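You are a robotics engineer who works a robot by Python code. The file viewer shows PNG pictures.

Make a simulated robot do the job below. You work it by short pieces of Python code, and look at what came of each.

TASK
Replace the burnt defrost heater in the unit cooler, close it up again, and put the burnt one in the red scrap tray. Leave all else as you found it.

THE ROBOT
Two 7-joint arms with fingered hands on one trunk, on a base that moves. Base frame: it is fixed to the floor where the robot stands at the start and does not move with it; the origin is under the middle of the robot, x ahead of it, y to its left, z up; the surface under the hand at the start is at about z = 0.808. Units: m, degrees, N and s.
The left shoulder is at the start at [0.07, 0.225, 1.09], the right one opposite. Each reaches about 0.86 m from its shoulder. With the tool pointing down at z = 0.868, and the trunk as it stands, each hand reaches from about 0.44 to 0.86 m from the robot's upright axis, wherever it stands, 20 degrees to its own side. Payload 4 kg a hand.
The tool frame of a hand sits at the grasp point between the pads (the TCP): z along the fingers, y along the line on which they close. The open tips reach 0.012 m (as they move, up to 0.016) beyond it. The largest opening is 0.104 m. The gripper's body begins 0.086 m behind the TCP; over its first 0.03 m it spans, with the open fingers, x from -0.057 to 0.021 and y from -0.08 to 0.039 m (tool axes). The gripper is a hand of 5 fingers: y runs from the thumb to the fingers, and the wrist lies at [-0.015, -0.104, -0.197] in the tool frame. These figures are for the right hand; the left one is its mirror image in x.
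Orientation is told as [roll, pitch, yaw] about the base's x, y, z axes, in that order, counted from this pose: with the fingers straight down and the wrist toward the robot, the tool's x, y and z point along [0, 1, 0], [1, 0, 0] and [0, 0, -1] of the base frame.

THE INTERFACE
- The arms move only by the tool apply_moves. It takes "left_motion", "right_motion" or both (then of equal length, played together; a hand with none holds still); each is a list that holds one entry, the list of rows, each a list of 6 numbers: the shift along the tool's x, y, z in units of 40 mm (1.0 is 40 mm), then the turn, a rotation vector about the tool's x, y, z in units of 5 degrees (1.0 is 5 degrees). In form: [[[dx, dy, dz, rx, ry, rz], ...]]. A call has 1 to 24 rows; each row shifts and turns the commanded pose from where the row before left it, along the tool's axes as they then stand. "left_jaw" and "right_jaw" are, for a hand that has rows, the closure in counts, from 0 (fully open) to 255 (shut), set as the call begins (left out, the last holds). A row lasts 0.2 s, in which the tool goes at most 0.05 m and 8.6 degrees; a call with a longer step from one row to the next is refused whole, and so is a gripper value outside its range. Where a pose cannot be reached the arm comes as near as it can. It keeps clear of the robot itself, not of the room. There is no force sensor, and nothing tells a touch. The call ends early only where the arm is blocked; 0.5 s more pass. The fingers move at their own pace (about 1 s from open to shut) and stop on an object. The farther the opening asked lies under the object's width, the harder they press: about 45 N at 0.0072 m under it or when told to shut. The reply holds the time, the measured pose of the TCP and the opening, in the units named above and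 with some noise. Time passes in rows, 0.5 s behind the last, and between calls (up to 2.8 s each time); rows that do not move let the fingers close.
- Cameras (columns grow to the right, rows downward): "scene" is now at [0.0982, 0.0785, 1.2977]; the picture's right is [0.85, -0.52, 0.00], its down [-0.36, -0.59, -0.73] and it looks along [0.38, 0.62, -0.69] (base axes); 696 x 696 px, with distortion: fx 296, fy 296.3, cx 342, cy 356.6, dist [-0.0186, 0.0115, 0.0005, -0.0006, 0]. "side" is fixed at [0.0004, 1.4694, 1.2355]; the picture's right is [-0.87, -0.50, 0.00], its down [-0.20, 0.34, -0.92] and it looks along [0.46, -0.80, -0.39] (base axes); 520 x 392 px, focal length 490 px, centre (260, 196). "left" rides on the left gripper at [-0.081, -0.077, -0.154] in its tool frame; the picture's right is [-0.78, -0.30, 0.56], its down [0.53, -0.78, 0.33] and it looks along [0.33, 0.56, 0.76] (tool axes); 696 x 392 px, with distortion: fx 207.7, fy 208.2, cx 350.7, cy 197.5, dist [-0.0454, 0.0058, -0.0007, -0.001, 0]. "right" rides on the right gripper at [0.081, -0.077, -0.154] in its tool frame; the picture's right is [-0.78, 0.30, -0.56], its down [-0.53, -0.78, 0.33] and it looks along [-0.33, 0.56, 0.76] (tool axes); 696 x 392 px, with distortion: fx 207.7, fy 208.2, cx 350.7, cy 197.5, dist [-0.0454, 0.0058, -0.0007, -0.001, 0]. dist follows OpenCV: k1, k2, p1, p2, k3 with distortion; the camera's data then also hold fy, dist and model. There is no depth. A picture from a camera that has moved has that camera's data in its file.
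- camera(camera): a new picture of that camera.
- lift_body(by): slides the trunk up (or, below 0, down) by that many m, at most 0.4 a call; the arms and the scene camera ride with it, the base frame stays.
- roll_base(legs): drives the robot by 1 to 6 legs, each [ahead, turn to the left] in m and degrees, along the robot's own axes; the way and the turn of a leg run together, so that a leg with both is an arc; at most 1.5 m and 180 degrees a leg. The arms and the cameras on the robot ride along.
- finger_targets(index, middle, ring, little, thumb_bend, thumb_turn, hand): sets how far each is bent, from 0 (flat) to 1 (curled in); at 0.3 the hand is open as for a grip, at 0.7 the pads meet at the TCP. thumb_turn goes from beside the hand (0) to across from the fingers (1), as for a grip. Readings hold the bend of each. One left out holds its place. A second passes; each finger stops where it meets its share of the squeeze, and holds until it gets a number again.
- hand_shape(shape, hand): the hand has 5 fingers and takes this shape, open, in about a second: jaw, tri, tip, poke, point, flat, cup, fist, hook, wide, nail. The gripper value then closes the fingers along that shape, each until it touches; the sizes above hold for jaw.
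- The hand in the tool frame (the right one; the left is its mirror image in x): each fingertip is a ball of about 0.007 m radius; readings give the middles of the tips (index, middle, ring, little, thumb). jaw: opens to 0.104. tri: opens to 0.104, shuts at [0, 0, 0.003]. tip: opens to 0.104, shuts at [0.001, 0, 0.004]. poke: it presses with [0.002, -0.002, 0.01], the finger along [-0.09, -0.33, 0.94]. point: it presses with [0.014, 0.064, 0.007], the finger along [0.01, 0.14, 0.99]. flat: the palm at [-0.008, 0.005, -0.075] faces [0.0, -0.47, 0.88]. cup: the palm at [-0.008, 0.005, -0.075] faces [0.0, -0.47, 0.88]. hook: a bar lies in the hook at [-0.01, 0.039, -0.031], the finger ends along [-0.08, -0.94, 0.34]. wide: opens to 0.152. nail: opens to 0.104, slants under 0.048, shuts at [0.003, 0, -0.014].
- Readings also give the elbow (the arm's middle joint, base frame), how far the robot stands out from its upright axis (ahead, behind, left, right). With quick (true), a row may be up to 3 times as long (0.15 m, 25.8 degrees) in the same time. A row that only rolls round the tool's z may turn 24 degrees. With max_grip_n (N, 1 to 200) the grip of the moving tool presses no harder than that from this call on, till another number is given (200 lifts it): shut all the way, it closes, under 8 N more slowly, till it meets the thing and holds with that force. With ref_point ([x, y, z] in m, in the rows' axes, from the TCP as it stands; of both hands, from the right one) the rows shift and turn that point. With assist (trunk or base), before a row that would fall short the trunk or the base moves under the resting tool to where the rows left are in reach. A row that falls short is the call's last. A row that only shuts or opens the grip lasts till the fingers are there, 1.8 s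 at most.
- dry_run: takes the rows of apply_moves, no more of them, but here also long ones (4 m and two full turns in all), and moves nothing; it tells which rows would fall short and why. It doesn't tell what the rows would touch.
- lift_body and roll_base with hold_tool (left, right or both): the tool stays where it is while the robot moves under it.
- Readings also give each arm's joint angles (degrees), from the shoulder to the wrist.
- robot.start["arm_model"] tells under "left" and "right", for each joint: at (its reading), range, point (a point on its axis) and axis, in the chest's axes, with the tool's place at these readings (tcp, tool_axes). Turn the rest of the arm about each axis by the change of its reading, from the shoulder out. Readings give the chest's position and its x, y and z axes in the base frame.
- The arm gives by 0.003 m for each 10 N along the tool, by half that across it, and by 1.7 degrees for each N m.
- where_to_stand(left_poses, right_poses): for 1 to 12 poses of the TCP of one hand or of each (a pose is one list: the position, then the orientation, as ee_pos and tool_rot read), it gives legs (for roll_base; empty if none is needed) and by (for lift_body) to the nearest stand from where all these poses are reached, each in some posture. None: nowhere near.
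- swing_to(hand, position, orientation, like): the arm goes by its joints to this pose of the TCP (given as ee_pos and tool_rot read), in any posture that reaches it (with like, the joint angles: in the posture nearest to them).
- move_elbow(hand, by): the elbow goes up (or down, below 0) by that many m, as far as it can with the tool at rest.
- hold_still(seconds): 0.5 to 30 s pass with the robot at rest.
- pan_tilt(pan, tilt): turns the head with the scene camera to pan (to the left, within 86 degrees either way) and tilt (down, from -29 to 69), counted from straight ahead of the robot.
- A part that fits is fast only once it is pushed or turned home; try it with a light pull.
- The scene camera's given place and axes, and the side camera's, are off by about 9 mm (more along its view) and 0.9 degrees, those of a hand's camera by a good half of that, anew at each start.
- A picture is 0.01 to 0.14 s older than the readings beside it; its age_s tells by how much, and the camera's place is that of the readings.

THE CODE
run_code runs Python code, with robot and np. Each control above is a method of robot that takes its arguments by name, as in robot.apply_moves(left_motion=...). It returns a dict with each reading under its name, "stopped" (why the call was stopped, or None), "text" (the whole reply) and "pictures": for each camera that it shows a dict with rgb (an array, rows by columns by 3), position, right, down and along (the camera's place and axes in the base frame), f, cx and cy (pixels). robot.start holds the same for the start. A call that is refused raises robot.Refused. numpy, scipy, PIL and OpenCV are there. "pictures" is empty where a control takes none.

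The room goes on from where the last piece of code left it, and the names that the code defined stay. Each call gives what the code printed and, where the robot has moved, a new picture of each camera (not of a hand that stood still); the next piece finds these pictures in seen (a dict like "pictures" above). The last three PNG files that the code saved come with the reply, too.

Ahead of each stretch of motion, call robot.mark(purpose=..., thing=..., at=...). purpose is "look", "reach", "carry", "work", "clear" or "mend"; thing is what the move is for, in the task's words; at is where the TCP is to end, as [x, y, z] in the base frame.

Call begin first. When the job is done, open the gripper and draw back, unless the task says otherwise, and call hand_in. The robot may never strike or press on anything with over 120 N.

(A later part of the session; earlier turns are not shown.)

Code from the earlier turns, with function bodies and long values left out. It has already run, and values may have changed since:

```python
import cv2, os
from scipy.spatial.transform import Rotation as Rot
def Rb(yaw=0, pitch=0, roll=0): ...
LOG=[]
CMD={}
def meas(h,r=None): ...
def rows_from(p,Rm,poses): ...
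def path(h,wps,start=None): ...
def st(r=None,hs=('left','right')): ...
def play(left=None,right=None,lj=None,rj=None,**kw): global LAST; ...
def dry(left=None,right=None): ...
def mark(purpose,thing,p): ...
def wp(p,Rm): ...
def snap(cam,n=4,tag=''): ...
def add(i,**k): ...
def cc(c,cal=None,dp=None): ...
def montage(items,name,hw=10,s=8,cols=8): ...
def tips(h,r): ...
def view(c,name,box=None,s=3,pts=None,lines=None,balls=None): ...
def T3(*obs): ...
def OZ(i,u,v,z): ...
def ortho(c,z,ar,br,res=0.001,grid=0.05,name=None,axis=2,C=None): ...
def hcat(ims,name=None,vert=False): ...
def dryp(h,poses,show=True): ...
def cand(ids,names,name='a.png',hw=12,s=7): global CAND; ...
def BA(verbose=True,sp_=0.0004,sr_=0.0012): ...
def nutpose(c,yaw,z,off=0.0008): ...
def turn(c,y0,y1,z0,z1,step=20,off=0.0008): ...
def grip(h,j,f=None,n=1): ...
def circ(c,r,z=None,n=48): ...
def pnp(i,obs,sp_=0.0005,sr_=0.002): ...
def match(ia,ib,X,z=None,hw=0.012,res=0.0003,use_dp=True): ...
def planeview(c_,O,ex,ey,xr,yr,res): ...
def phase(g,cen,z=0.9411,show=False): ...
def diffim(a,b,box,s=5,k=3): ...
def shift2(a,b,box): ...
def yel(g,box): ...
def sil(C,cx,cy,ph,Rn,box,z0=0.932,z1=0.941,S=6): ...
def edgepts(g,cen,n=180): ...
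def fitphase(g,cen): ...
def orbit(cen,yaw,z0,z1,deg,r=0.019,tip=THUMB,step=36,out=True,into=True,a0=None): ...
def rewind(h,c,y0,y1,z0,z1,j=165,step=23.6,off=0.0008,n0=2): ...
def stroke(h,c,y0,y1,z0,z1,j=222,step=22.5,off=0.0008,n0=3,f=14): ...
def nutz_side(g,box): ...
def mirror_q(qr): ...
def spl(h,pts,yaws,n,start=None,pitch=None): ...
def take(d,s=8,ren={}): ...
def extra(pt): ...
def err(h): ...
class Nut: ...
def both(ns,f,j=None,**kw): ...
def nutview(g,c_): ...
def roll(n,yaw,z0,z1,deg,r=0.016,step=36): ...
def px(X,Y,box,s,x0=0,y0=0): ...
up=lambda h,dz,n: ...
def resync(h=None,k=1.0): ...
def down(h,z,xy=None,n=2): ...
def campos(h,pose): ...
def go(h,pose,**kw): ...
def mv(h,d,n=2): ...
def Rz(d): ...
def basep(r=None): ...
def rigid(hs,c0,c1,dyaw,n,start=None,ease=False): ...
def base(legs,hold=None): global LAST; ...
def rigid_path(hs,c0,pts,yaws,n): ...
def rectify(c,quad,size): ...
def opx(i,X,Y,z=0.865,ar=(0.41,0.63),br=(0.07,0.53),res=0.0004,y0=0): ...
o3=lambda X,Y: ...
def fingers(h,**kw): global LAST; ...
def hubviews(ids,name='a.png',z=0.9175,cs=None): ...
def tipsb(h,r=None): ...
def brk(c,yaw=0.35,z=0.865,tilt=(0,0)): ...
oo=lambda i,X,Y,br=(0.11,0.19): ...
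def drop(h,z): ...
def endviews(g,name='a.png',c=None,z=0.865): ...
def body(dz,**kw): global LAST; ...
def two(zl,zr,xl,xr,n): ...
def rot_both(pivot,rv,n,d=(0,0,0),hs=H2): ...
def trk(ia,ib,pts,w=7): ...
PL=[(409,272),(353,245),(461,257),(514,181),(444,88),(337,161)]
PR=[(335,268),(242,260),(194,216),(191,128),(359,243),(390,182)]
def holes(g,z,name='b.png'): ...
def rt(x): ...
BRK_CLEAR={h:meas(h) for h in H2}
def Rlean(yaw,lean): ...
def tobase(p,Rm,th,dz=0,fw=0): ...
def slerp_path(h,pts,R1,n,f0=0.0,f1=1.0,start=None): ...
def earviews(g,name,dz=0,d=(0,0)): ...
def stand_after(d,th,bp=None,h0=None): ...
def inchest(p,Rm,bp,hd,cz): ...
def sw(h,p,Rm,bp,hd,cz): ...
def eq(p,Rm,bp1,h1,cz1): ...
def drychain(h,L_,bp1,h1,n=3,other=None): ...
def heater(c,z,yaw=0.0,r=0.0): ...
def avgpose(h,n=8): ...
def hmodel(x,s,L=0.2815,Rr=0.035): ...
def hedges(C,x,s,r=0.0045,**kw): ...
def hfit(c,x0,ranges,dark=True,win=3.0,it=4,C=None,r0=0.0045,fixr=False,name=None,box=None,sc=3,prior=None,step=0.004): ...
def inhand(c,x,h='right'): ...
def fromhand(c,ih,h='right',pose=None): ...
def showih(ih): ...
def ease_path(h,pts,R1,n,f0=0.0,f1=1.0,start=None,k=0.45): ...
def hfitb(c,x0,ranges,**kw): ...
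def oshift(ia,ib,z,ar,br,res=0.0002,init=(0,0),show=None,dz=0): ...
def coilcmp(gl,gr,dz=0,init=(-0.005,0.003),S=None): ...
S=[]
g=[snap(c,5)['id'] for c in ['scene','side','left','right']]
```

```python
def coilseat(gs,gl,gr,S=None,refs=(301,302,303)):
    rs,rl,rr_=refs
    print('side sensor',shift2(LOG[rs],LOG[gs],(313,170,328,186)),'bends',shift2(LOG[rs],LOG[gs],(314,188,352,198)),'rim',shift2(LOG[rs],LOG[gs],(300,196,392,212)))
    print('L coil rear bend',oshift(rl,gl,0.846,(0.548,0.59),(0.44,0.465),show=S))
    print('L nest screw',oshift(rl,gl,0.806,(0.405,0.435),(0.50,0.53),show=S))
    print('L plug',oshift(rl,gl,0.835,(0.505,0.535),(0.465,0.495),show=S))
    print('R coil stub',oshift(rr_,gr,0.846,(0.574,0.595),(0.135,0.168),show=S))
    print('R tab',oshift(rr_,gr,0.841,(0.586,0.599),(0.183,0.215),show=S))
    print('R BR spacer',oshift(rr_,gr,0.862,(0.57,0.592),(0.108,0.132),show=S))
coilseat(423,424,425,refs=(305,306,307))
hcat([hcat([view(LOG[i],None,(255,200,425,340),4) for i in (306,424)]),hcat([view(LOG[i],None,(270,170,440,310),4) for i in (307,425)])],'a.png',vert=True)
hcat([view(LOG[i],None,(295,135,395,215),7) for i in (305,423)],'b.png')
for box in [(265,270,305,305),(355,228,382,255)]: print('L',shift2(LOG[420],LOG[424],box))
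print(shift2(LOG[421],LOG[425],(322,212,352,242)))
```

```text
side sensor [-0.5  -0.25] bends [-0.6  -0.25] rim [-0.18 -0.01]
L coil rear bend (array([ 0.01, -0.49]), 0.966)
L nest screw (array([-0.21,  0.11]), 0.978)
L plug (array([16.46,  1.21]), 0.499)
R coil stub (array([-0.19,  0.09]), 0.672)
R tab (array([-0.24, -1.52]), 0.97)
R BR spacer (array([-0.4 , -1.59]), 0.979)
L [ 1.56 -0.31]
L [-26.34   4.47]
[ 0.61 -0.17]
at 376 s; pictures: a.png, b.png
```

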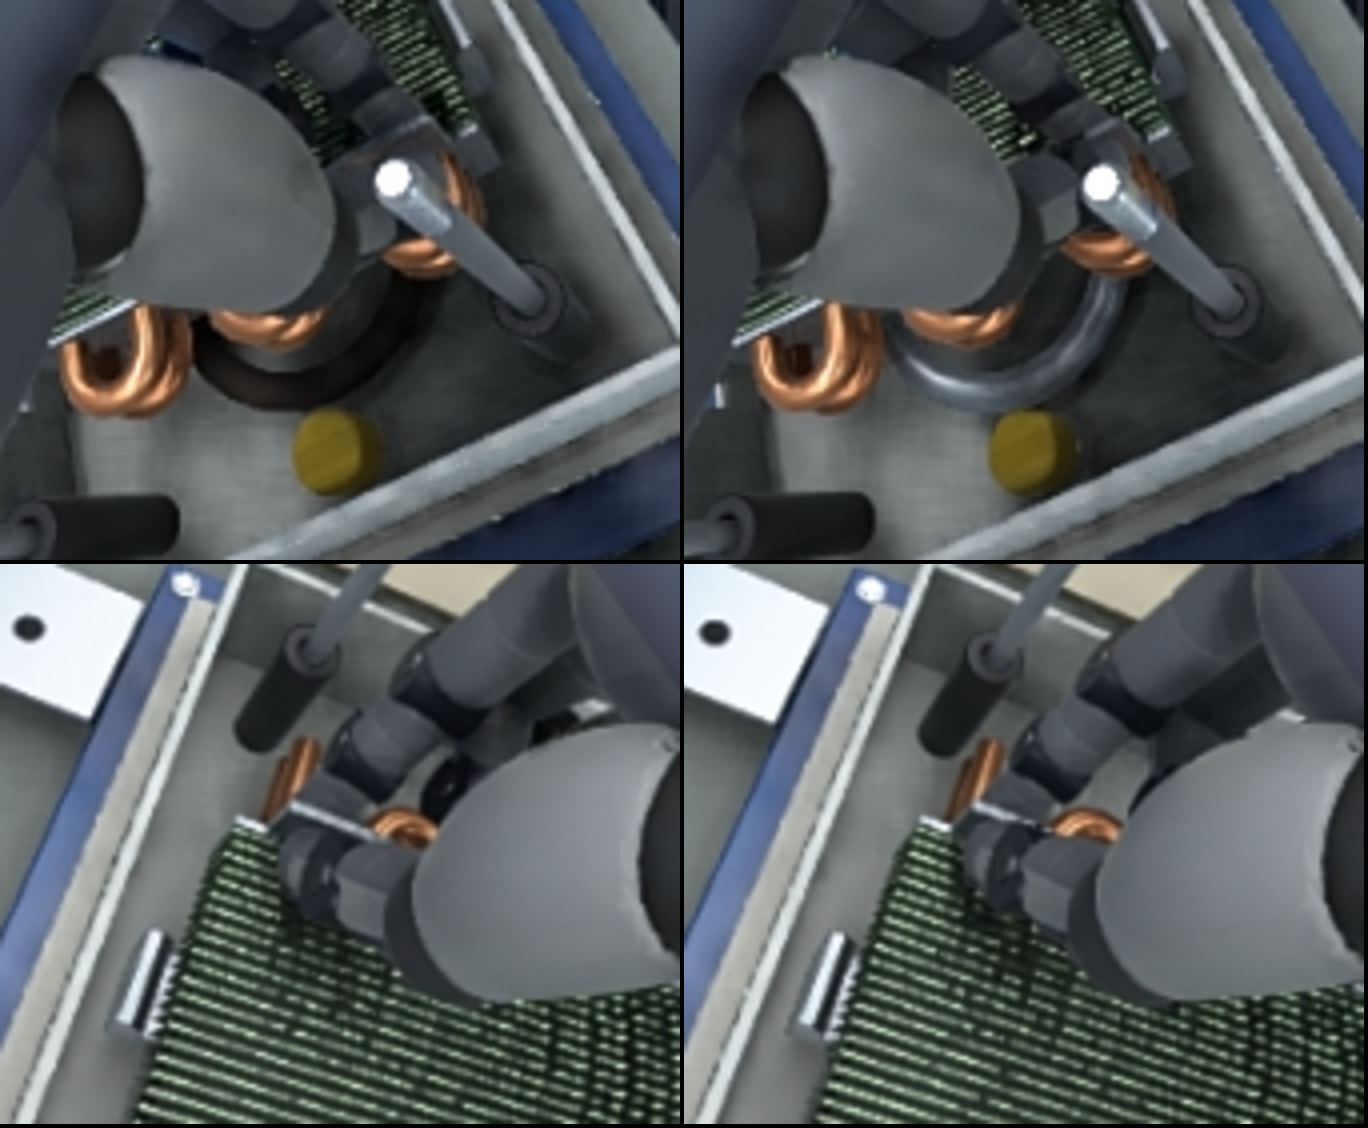

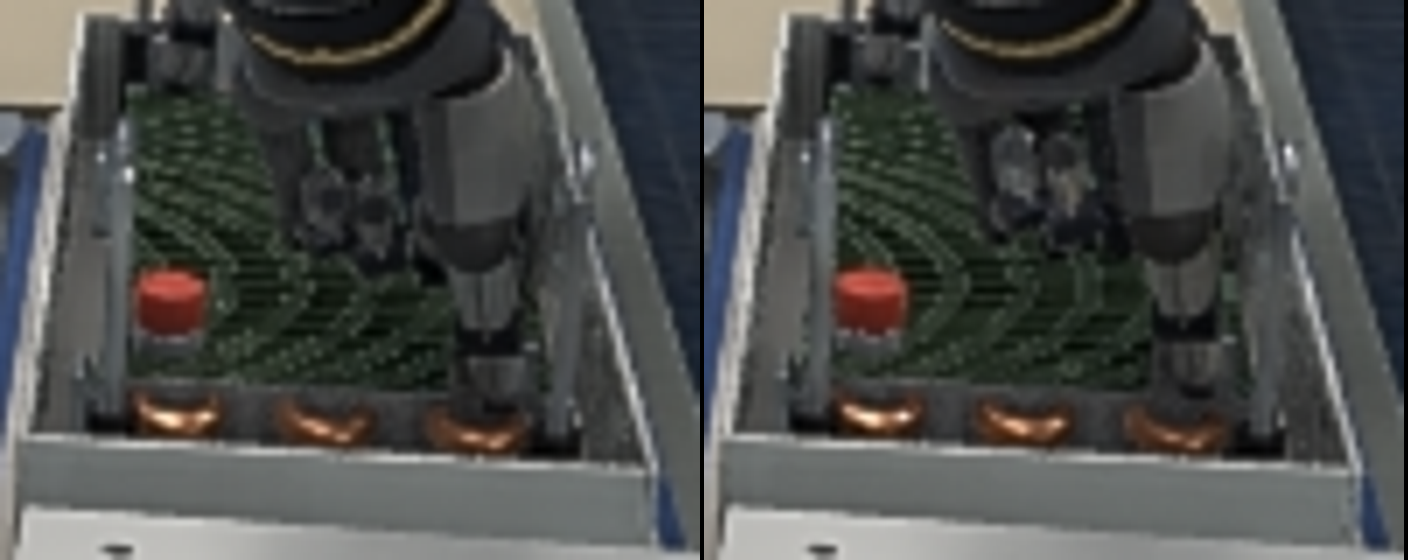

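```python
last=None
for i in range(215,300):
    c=LOG[i];r=c['r']
    if r['t']==last: continue
    last=r['t']
    f=lambda h:(meas(h,r)[0].round(4).tolist(),Rot.from_matrix(meas(h,r)[1]@Rb(0).T).as_euler('xyz',degrees=True).round(1).tolist(),r[h+'_finger_gap'])
    print(i,c['cam'],round(r['t'],1),f('left'),f('right'),round(r['chest position'][2],3))
print(PL,PR)
print(BRK_CLEAR)
```

```text
215 scene 260.5 ([0.5198, 0.4473, 0.8806], [-0.1, 0.2, -0.0], 0.0758) ([0.5231, 0.1495, 0.8801], [0.4, -0.1, 0.2], 0.0705) 1.239
219 scene 261.5 ([0.5203, 0.4469, 0.8617], [-0.1, 0.1, -0.0], 0.0703) ([0.522, 0.1505, 0.8588], [0.4, -0.2, 0.2], 0.0689) 1.239
223 scene 263.8 ([0.5199, 0.4472, 0.8617], [-0.1, 0.0, -0.0], 0.0472) ([0.5216, 0.151, 0.8589], [0.4, -0.4, 0.2], 0.0465) 1.239
227 scene 265.1 ([0.5198, 0.4495, 0.8712], [0.0, 0.5, 0.0], 0.0463) ([0.5208, 0.1505, 0.8657], [0.3, -0.1, 0.1], 0.0465) 1.24
231 scene 267.2 ([0.5201, 0.447, 0.9542], [-0.1, 0.3, -0.1], 0.0452) ([0.5205, 0.1505, 0.9522], [0.5, -0.2, 0.2], 0.0448) 1.236
235 scene 269.8 ([0.521, 0.4475, 0.8612], [-0.2, -0.4, -0.0], 0.0692) ([0.5212, 0.1515, 0.8566], [0.5, -0.2, 0.2], 0.0677) 1.239
239 scene 270.7 ([0.5195, 0.447, 0.8602], [-0.1, 0.0, -0.0], 0.0488) ([0.5225, 0.1497, 0.8589], [0.5, -0.2, 0.0], 0.0499) 1.239
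243 scene 271.6 ([0.5206, 0.448, 0.875], [-0.1, 0.3, -0.0], 0.0441) ([0.5214, 0.1507, 0.8706], [0.3, 0.1, 0.2], 0.0429) 1.254
247 scene 272.5 ([0.5182, 0.4481, 0.8751], [-0.1, 0.3, -0.0], 0.0417) ([0.5219, 0.1497, 0.8722], [0.3, -0.1, 0.2], 0.0406) 1.254
251 scene 273.0 ([0.5183, 0.4478, 0.8751], [-0.1, 0.3, -0.0], 0.0405) ([0.5221, 0.1496, 0.8723], [0.4, -0.3, 0.1], 0.0402) 1.254
255 scene 274.3 ([0.5193, 0.4489, 0.8745], [0.0, 8.0, 0.1], 0.0409) ([0.5205, 0.1511, 0.8706], [0.2, 7.3, 0.0], 0.0395) 1.254
259 scene 275.8 ([0.5193, 0.4489, 0.8746], [0.0, 7.9, 0.1], 0.0409) ([0.5204, 0.151, 0.8705], [0.2, 7.3, 0.1], 0.0395) 1.254
263 scene 277.1 ([0.5167, 0.448, 0.876], [0.1, 9.2, 0.0], 0.0412) ([0.5194, 0.1519, 0.8708], [0.2, 8.8, 0.2], 0.0394) 1.254
267 scene 278.2 ([0.5179, 0.4477, 0.9052], [-0.0, 9.3, 0.1], 0.0405) ([0.5199, 0.1508, 0.9014], [0.2, 8.8, 0.1], 0.0398) 1.284
271 scene 280.1 ([0.5172, 0.4481, 0.9263], [0.2, 9.4, 0.1], 0.0405) ([0.5182, 0.15, 0.9255], [0.2, 8.8, 0.1], 0.0399) 1.305
275 scene 281.1 ([0.5176, 0.4481, 0.9527], [0.2, 9.4, 0.1], 0.0405) ([0.5167, 0.1508, 0.9508], [0.2, 8.8, 0.1], 0.0399) 1.332
279 scene 285.5 ([0.7129, 0.4474, 0.9107], [0.1, 9.4, 0.1], 0.0401) ([0.712, 0.1503, 0.9085], [0.2, 8.8, 0.1], 0.0402) 1.336
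283 scene 287.3 ([0.7125, 0.4469, 0.8195], [0.1, 9.2, 0.1], 0.0401) ([0.7118, 0.15, 0.816], [0.2, 8.7, 0.1], 0.0399) 1.242
287 scene 289.4 ([0.712, 0.447, 0.814], [0.1, 4.9, 0.2], 0.0445) ([0.7115, 0.15, 0.8134], [0.2, 4.7, 0.3], 0.0448) 1.242
291 scene 290.5 ([0.7131, 0.4468, 0.8158], [0.1, 4.8, 0.1], 0.0751) ([0.7132, 0.1512, 0.8149], [0.2, 4.2, 0.3], 0.0762) 1.242
296 scene 296.7 ([0.4794, 0.4355, 0.897], [-15.2, -0.7, -93.2], 0.0249) ([0.5614, 0.1636, 0.8957], [15.2, 1.2, -93.1], 0.0245) 1.24
[(409, 272), (353, 245), (461, 257), (514, 181), (444, 88), (337, 161)] [(335, 268), (242, 260), (194, 216), (191, 128), (359, 243), (390, 182)]
{'left': (array([0.5176, 0.4481, 0.9527]), array([[-0.0012,  0.9866, -0.1633],
       [ 1.    ,  0.0017,  0.0032],
       [ 0.0034, -0.1633, -0.9866]])), 'right': (array([0.5167, 0.1508, 0.9508]), array([[-0.0012,  0.9882, -0.153 ],
       [ 1.    ,  0.0017,  0.0032],
       [ 0.0034, -0.153 , -0.9882]]))}
at 376 s; pictures: none, as the robot has not moved
```

```python
resync(None,0.5)
pl,pr=CMD['left'][0],CMD['right'][0]
mark('clear','coil',pr+[-0.012,0,0.09])
play(left=[CMD['left']],right=[CMD['right']],lj=192,rj=192)
g=[snap(c,5)['id'] for c in ['scene','side','left','right']];print(g);coilseat(g[1],g[2],g[3])
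A_l=[(pl+[0.002,0,0.018],CMD['left'][1]),(pl+[0.008,0,0.048],CMD['left'][1])]
A_r=[(pr+[-0.001,0,0.018],CMD['right'][1]),(pr+[-0.005,0.001,0.048],CMD['right'][1])]
RBK=Rb(0.2,4.5)
PL_=ease_path('left',[(0.497,0.4355,0.958),(0.58,0.438,0.975),(0.68,0.445,0.955),(0.7125,0.4472,0.90),(0.7125,0.4472,0.85)],RBK,16,f0=0.1,f1=0.8,start=A_l[-1],k=0.2)
PR_=ease_path('right',[(0.556,0.164,0.958),(0.61,0.16,0.975),(0.685,0.152,0.955),(0.7122,0.1503,0.90),(0.7122,0.1503,0.85)],RBK,16,f0=0.1,f1=0.8,start=A_r[-1],k=0.2)
for P in (PL_,PR_): print(max(np.linalg.norm(a[0]-b[0]) for a,b in zip(P,P[1:])),max(Rot.from_matrix(a[1].T@b[1]).magnitude()*57.3 for a,b in zip(P,P[1:])))
r=dry(left=A_l+PL_,right=A_r+PR_)
```

```text
[426, 427, 428, 429]
side sensor [-0.47 -0.27] bends [-0.69 -0.26] rim [-0.13 -0.02]
L coil rear bend (array([ 1.36, -2.13]), 0.975)
L nest screw (array([ 0.32, -0.95]), 0.976)
L plug (array([ 5.69, -0.33]), 0.703)
R coil stub (array([-0.11, -1.45]), 0.966)
R tab (array([ 0.11, -0.67]), 0.968)
R BR spacer (array([-0.01, -0.63]), 0.965)
0.026335720576857617 9.30992124355496
0.023630169422926776 9.419725200236499
every row is in reach
left fingertips at the last pose, as now bent (base frame): [[0.505, 0.701, 0.841], [0.48, 0.698, 0.896], [0.471, 0.712, 0.903], [0.466, 0.723, 0.91], [0.464, 0.682, 0.846]]
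right fingertips at the last pose, as now bent (base frame): [[0.617, 0.424, 0.844], [0.602, 0.408, 0.9], [0.606, 0.392, 0.906], [0.609, 0.381, 0.913], [0.58, 0.408, 0.848]]
at 378 s; pictures: scene, right, left, side
```

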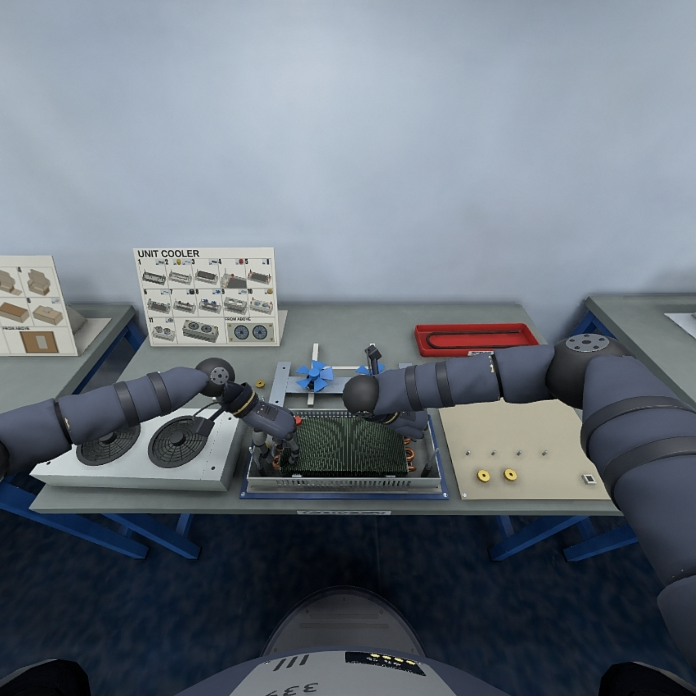

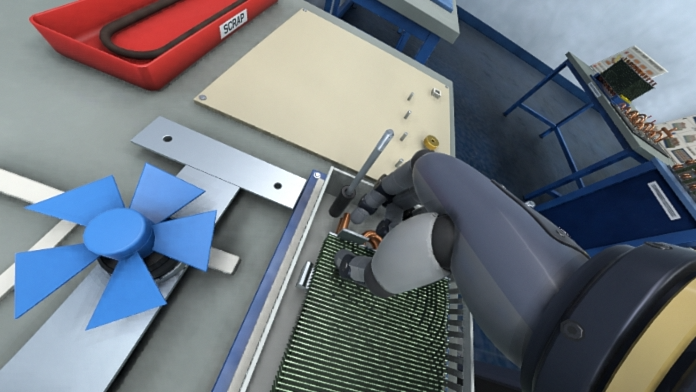

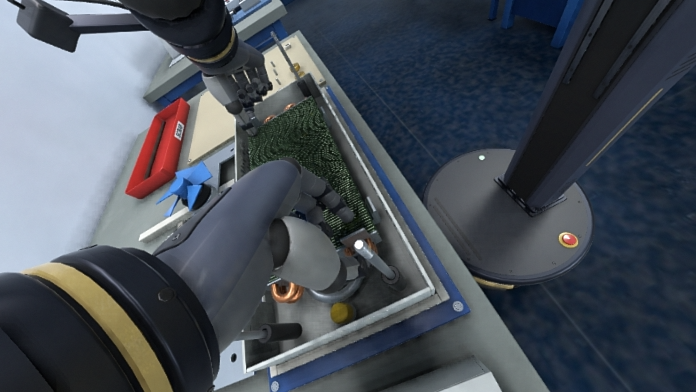

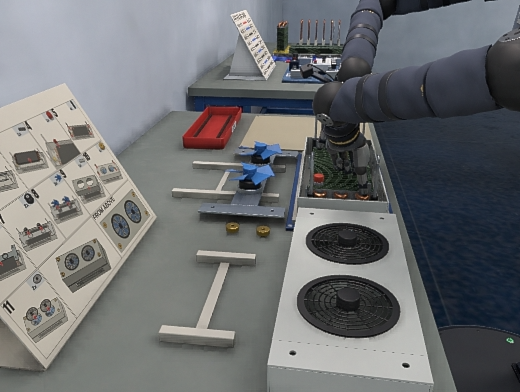

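```python
PL_=ease_path('left',[(0.497,0.4355,0.958),(0.58,0.438,0.975),(0.68,0.445,0.955),(0.7125,0.4472,0.90),(0.7125,0.4472,0.85)],RBK,17,f0=0.1,f1=0.85,start=A_l[-1],k=0.15)
PR_=ease_path('right',[(0.556,0.164,0.958),(0.61,0.16,0.975),(0.685,0.152,0.955),(0.7122,0.1503,0.90),(0.7122,0.1503,0.85)],RBK,17,f0=0.1,f1=0.85,start=A_r[-1],k=0.15)
for P in (PL_,PR_): print(max(np.linalg.norm(a[0]-b[0]) for a,b in zip(P,P[1:])),max(Rot.from_matrix(a[1].T@b[1]).magnitude()*57.3 for a,b in zip(P,P[1:])))
print(PL_[3][0],PR_[3][0])
ok=play(left=A_l+PL_[:4],right=A_r+PR_[:4])
mark('reach','motor bracket',(0.7122,0.1503,0.8145))
ok=ok and play(left=PL_[4:],right=PR_[4:],lj=80,rj=80)
st()
g=[snap(c,5)['id'] for c in ['scene','side','left','right']];print(g)
BRK_REST=np.array([0.712,0.299])
hcat([view(LOG[g[2]],None,(270,130,470,360),4,lines=brk(BRK_REST,yaw=-0.5,z=0.8195),balls=tipsb('left')[[0,4]]),view(LOG[g[3]],None,(226,130,426,360),4,lines=brk(BRK_REST,yaw=-0.5,z=0.8195),balls=tipsb('right')[[0,4]])],'a.png')
```

```text
0.024739010290031713 7.980611097266517
0.02149131450774977 8.074736778063567
[0.5196 0.436  0.9673] [0.5667 0.1633 0.9667]
left p [0.7114 0.4486 0.8459] rpy [0.2 4.9 0.5] err mm [-1.1  1.4 -4.1] deg [0.2 0.4 0.3] gap 0.0693 q [70.5, 27.7, -96.4, 71.4, 47.8, -51.1, 62.1]
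right p [0.7128 0.1521 0.8498] rpy [0.3 4.2 0.6] err mm [ 0.6  1.8 -0.2] deg [ 0.3 -0.3  0.4] gap 0.0708 q [84.8, 24.0, -121.8, 72.4, -122.6, 39.3, -105.4]
t 383.1 stopped None chest [0.0591 0.2967 1.263 ] base [-0.0647, 0.2948, 22.9]
[430, 431, 432, 433]
at 383 s; pictures: scene, right, left, side, a.png
```

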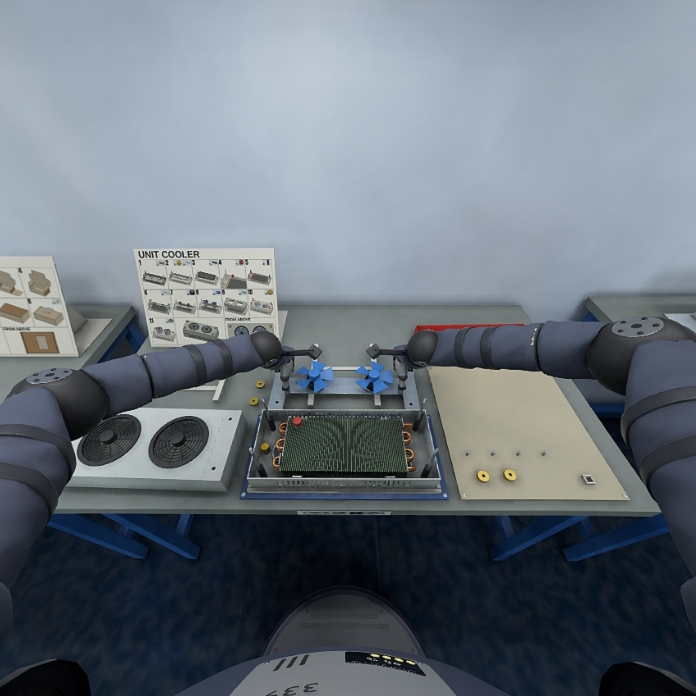

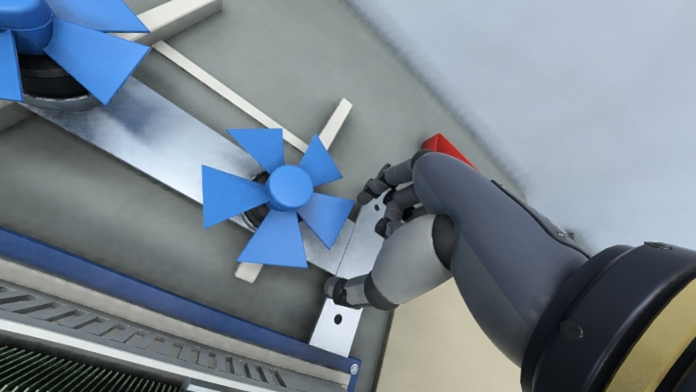

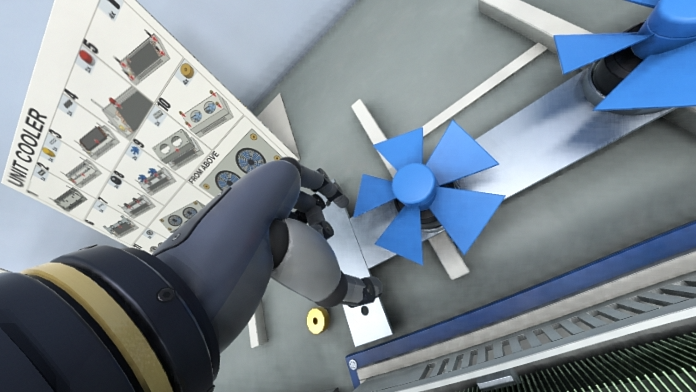

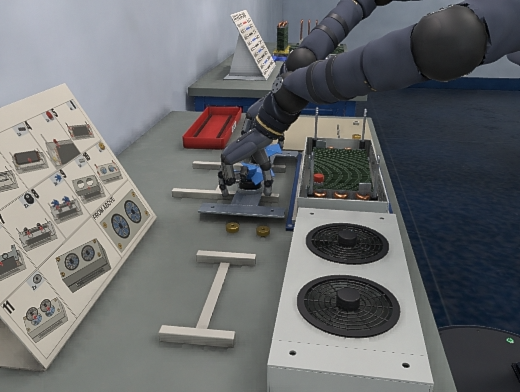

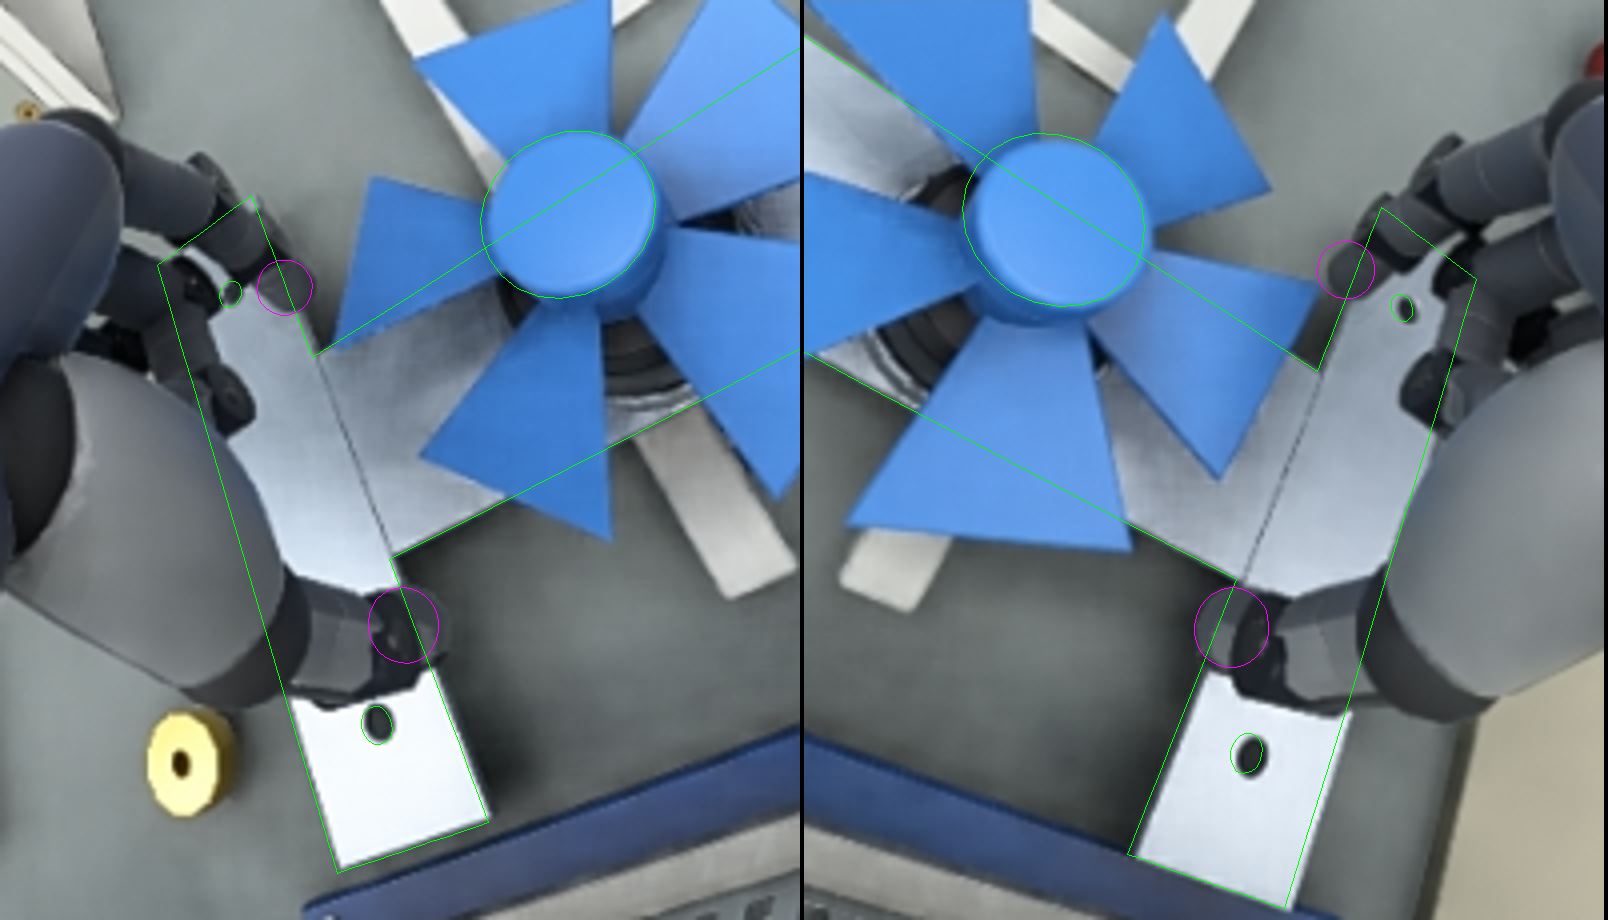

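```python
resync(None,0.9)
play(left=down('left',0.8150,(0.7132,0.4467),n=3),right=down('right',0.8148,(0.7122,0.1497),n=3));st()
play(left=[CMD['left']],right=[CMD['right']],lj=146,rj=146,max_grip_n=14);st()
g=[snap(c,4)['id'] for c in ['scene','side','left','right']];print(g)
print(tipsb('left')[[0,4]],tipsb('right')[[0,4]])
hcat([hcat([view(LOG[i],None,(270,130,470,360),3) for i in (289,g[2])]),hcat([view(LOG[i],None,(226,130,426,360),3) for i in (290,g[3])])],'a.png',vert=True)
```

```text
left p [0.7141 0.4465 0.8151] rpy [0.2 4.9 0.5] err mm [ 0.9 -0.2  0.1] deg [0.2 0.4 0.3] gap 0.0693 q [67.5, 25.2, -96.3, 66.2, 46.3, -47.9, 61.6]
right p [0.7135 0.1503 0.8141] rpy [0.4 4.1 0.6] err mm [ 1.3  0.6 -0.7] deg [ 0.4 -0.4  0.4] gap 0.0708 q [80.4, 22.2, -122.0, 67.7, -125.2, 36.4, -104.3]
t 384.4 stopped None chest [0.0593 0.2966 1.263 ] base [-0.0647, 0.2948, 22.9]
left p [0.714  0.4475 0.8153] rpy [0.3 4.8 0.4] err mm [0.8 0.8 0.3] deg [0.3 0.3 0.2] gap 0.0442 q [67.5, 25.3, -96.3, 66.4, 46.3, -48.1, 61.7]
right p [0.7124 0.1478 0.8137] rpy [0.5 4.2 0.6] err mm [ 0.2 -1.9 -1.1] deg [ 0.5 -0.3  0.4] gap 0.0449 q [80.5, 22.4, -122.1, 68.0, -125.1, 36.5, -104.3]
t 386.4 stopped None chest [0.0597 0.2972 1.2639] base [-0.0647, 0.2948, 22.9]
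[434, 435, 436, 437]
[[0.7422 0.4475 0.8087]
 [0.6817 0.4473 0.8147]] [[0.7422 0.1483 0.8073]
 [0.6828 0.1469 0.8134]]
at 386 s; pictures: scene, right, left, side, a.png
```

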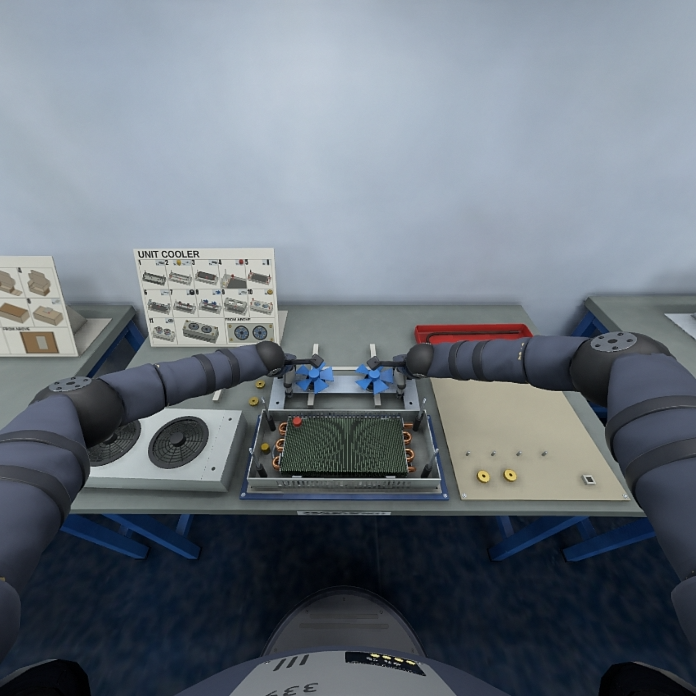

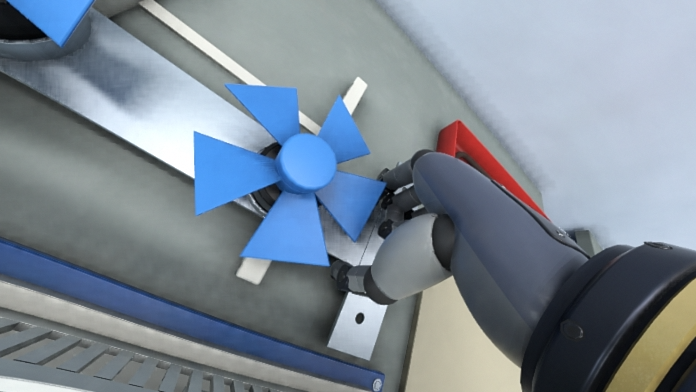

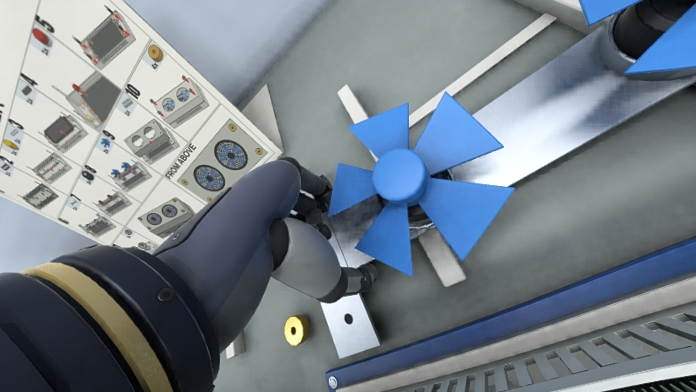

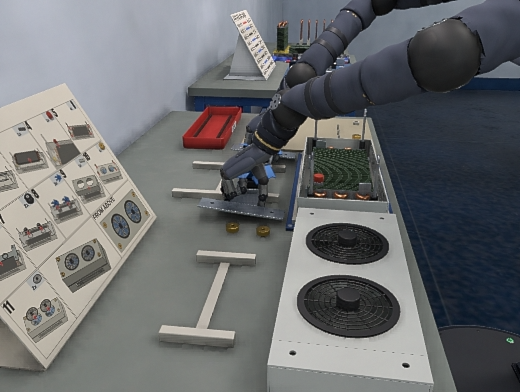

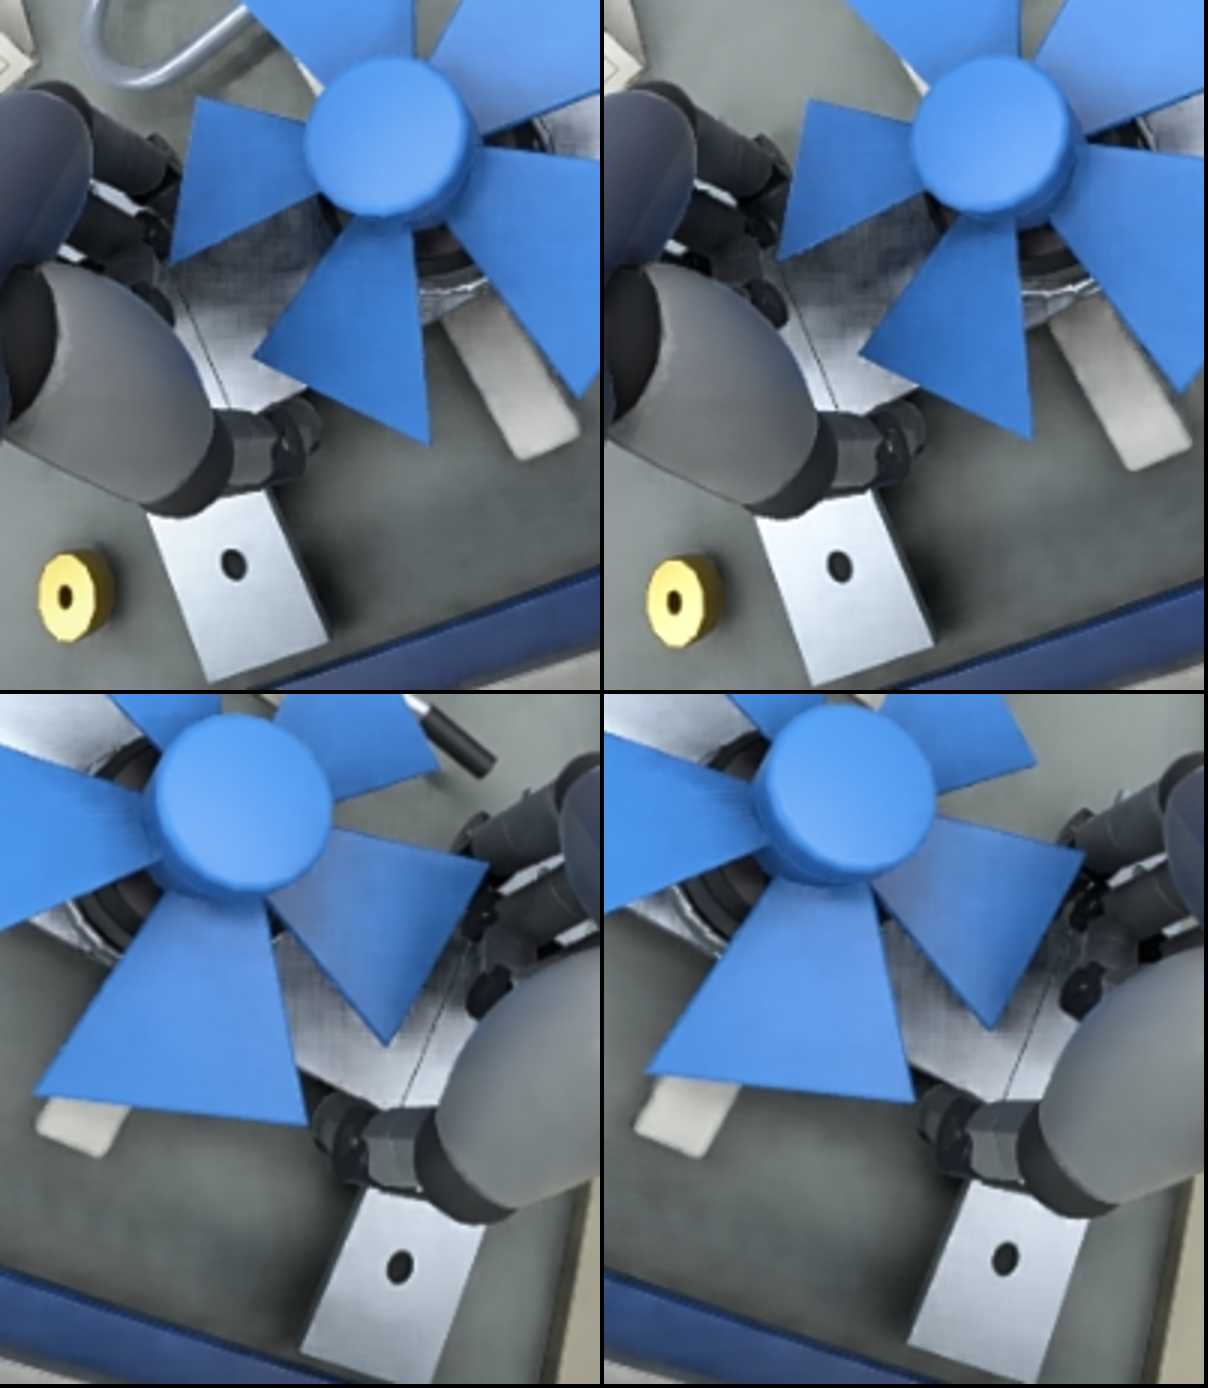

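```python
mark('carry','motor bracket',(0.5175,0.1505,0.856))
play(left=[CMD['left']],right=[CMD['right']],lj=174,rj=174,max_grip_n=14);st()
ga=[snap(c,3)['id'] for c in ['side','left','right']]
piv=(CMD['left'][0]+CMD['right'][0])/2+[0,0,0.005]
play(**rot_both(piv,(0,4.3,0),4,d=(0,0,0.010)));st()
g=[snap(c,4)['id'] for c in ['scene','side','left','right']];print(g)
print(tipsb('left')[[0,4]],tipsb('right')[[0,4]])
print(rt(trk(281,g[2],PL)),rt(trk(282,g[3],PR)))
hcat([hcat([view(LOG[i],None,(270,60,540,370),2) for i in (281,ga[1],g[2])]),hcat([view(LOG[i],None,(160,60,430,370),2) for i in (282,ga[2],g[3])])],'a.png',vert=True)
hcat([view(LOG[i],None,(185,130,305,230),4) for i in (284,ga[0],g[1])],'b.png')
```

```text
left p [0.7139 0.4478 0.8152] rpy [0.4 4.9 0.4] err mm [0.7 1.1 0.2] deg [0.4 0.4 0.2] gap 0.0381 q [67.5, 25.3, -96.3, 66.3, 46.4, -48.1, 61.6]
right p [0.7128 0.1485 0.814 ] rpy [0.4 4.4 0.4] err mm [ 0.6 -1.2 -0.8] deg [ 0.4 -0.1  0.2] gap 0.0396 q [80.5, 22.4, -122.1, 67.9, -125.2, 36.6, -104.2]
t 387.5 stopped None chest [0.0597 0.2971 1.2639] base [-0.0647, 0.2948, 22.9]
left p [0.7153 0.4481 0.8253] rpy [0.2 9.  0.6] err mm [2.4 1.4 0.3] deg [0.2 0.2 0.4] gap 0.0374 q [69.0, 24.3, -95.2, 63.9, 53.7, -51.0, 55.5]
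right p [0.7113 0.1482 0.8232] rpy [0.2 8.8 0.6] err mm [-0.5 -1.5 -1.7] deg [0.2 0.  0.4] gap 0.0387 q [81.9, 21.5, -121.5, 65.4, -113.3, 38.4, -114.8]
t 389.2 stopped None chest [0.06   0.2974 1.2639] base [-0.0647, 0.2948, 22.9]
[441, 442, 443, 444]
[[0.7357 0.4474 0.8189]
 [0.6851 0.448  0.8273]] [[0.7334 0.1497 0.817 ]
 [0.6831 0.1484 0.8243]]
[[15.1, 17.3], [8.8, 12.8], [11.6, 15.5], [16.6, 25.2], [16.2, 8.2], [0.0, 6.1]] [[-18.1, 12.9], [-11.4, 8.7], [-12.2, 18.2], [-9.9, 12.7], [-10.8, 9.4], [-4.4, 11.5]]
at 389 s; pictures: scene, right, left, side, a.png, b.png
```

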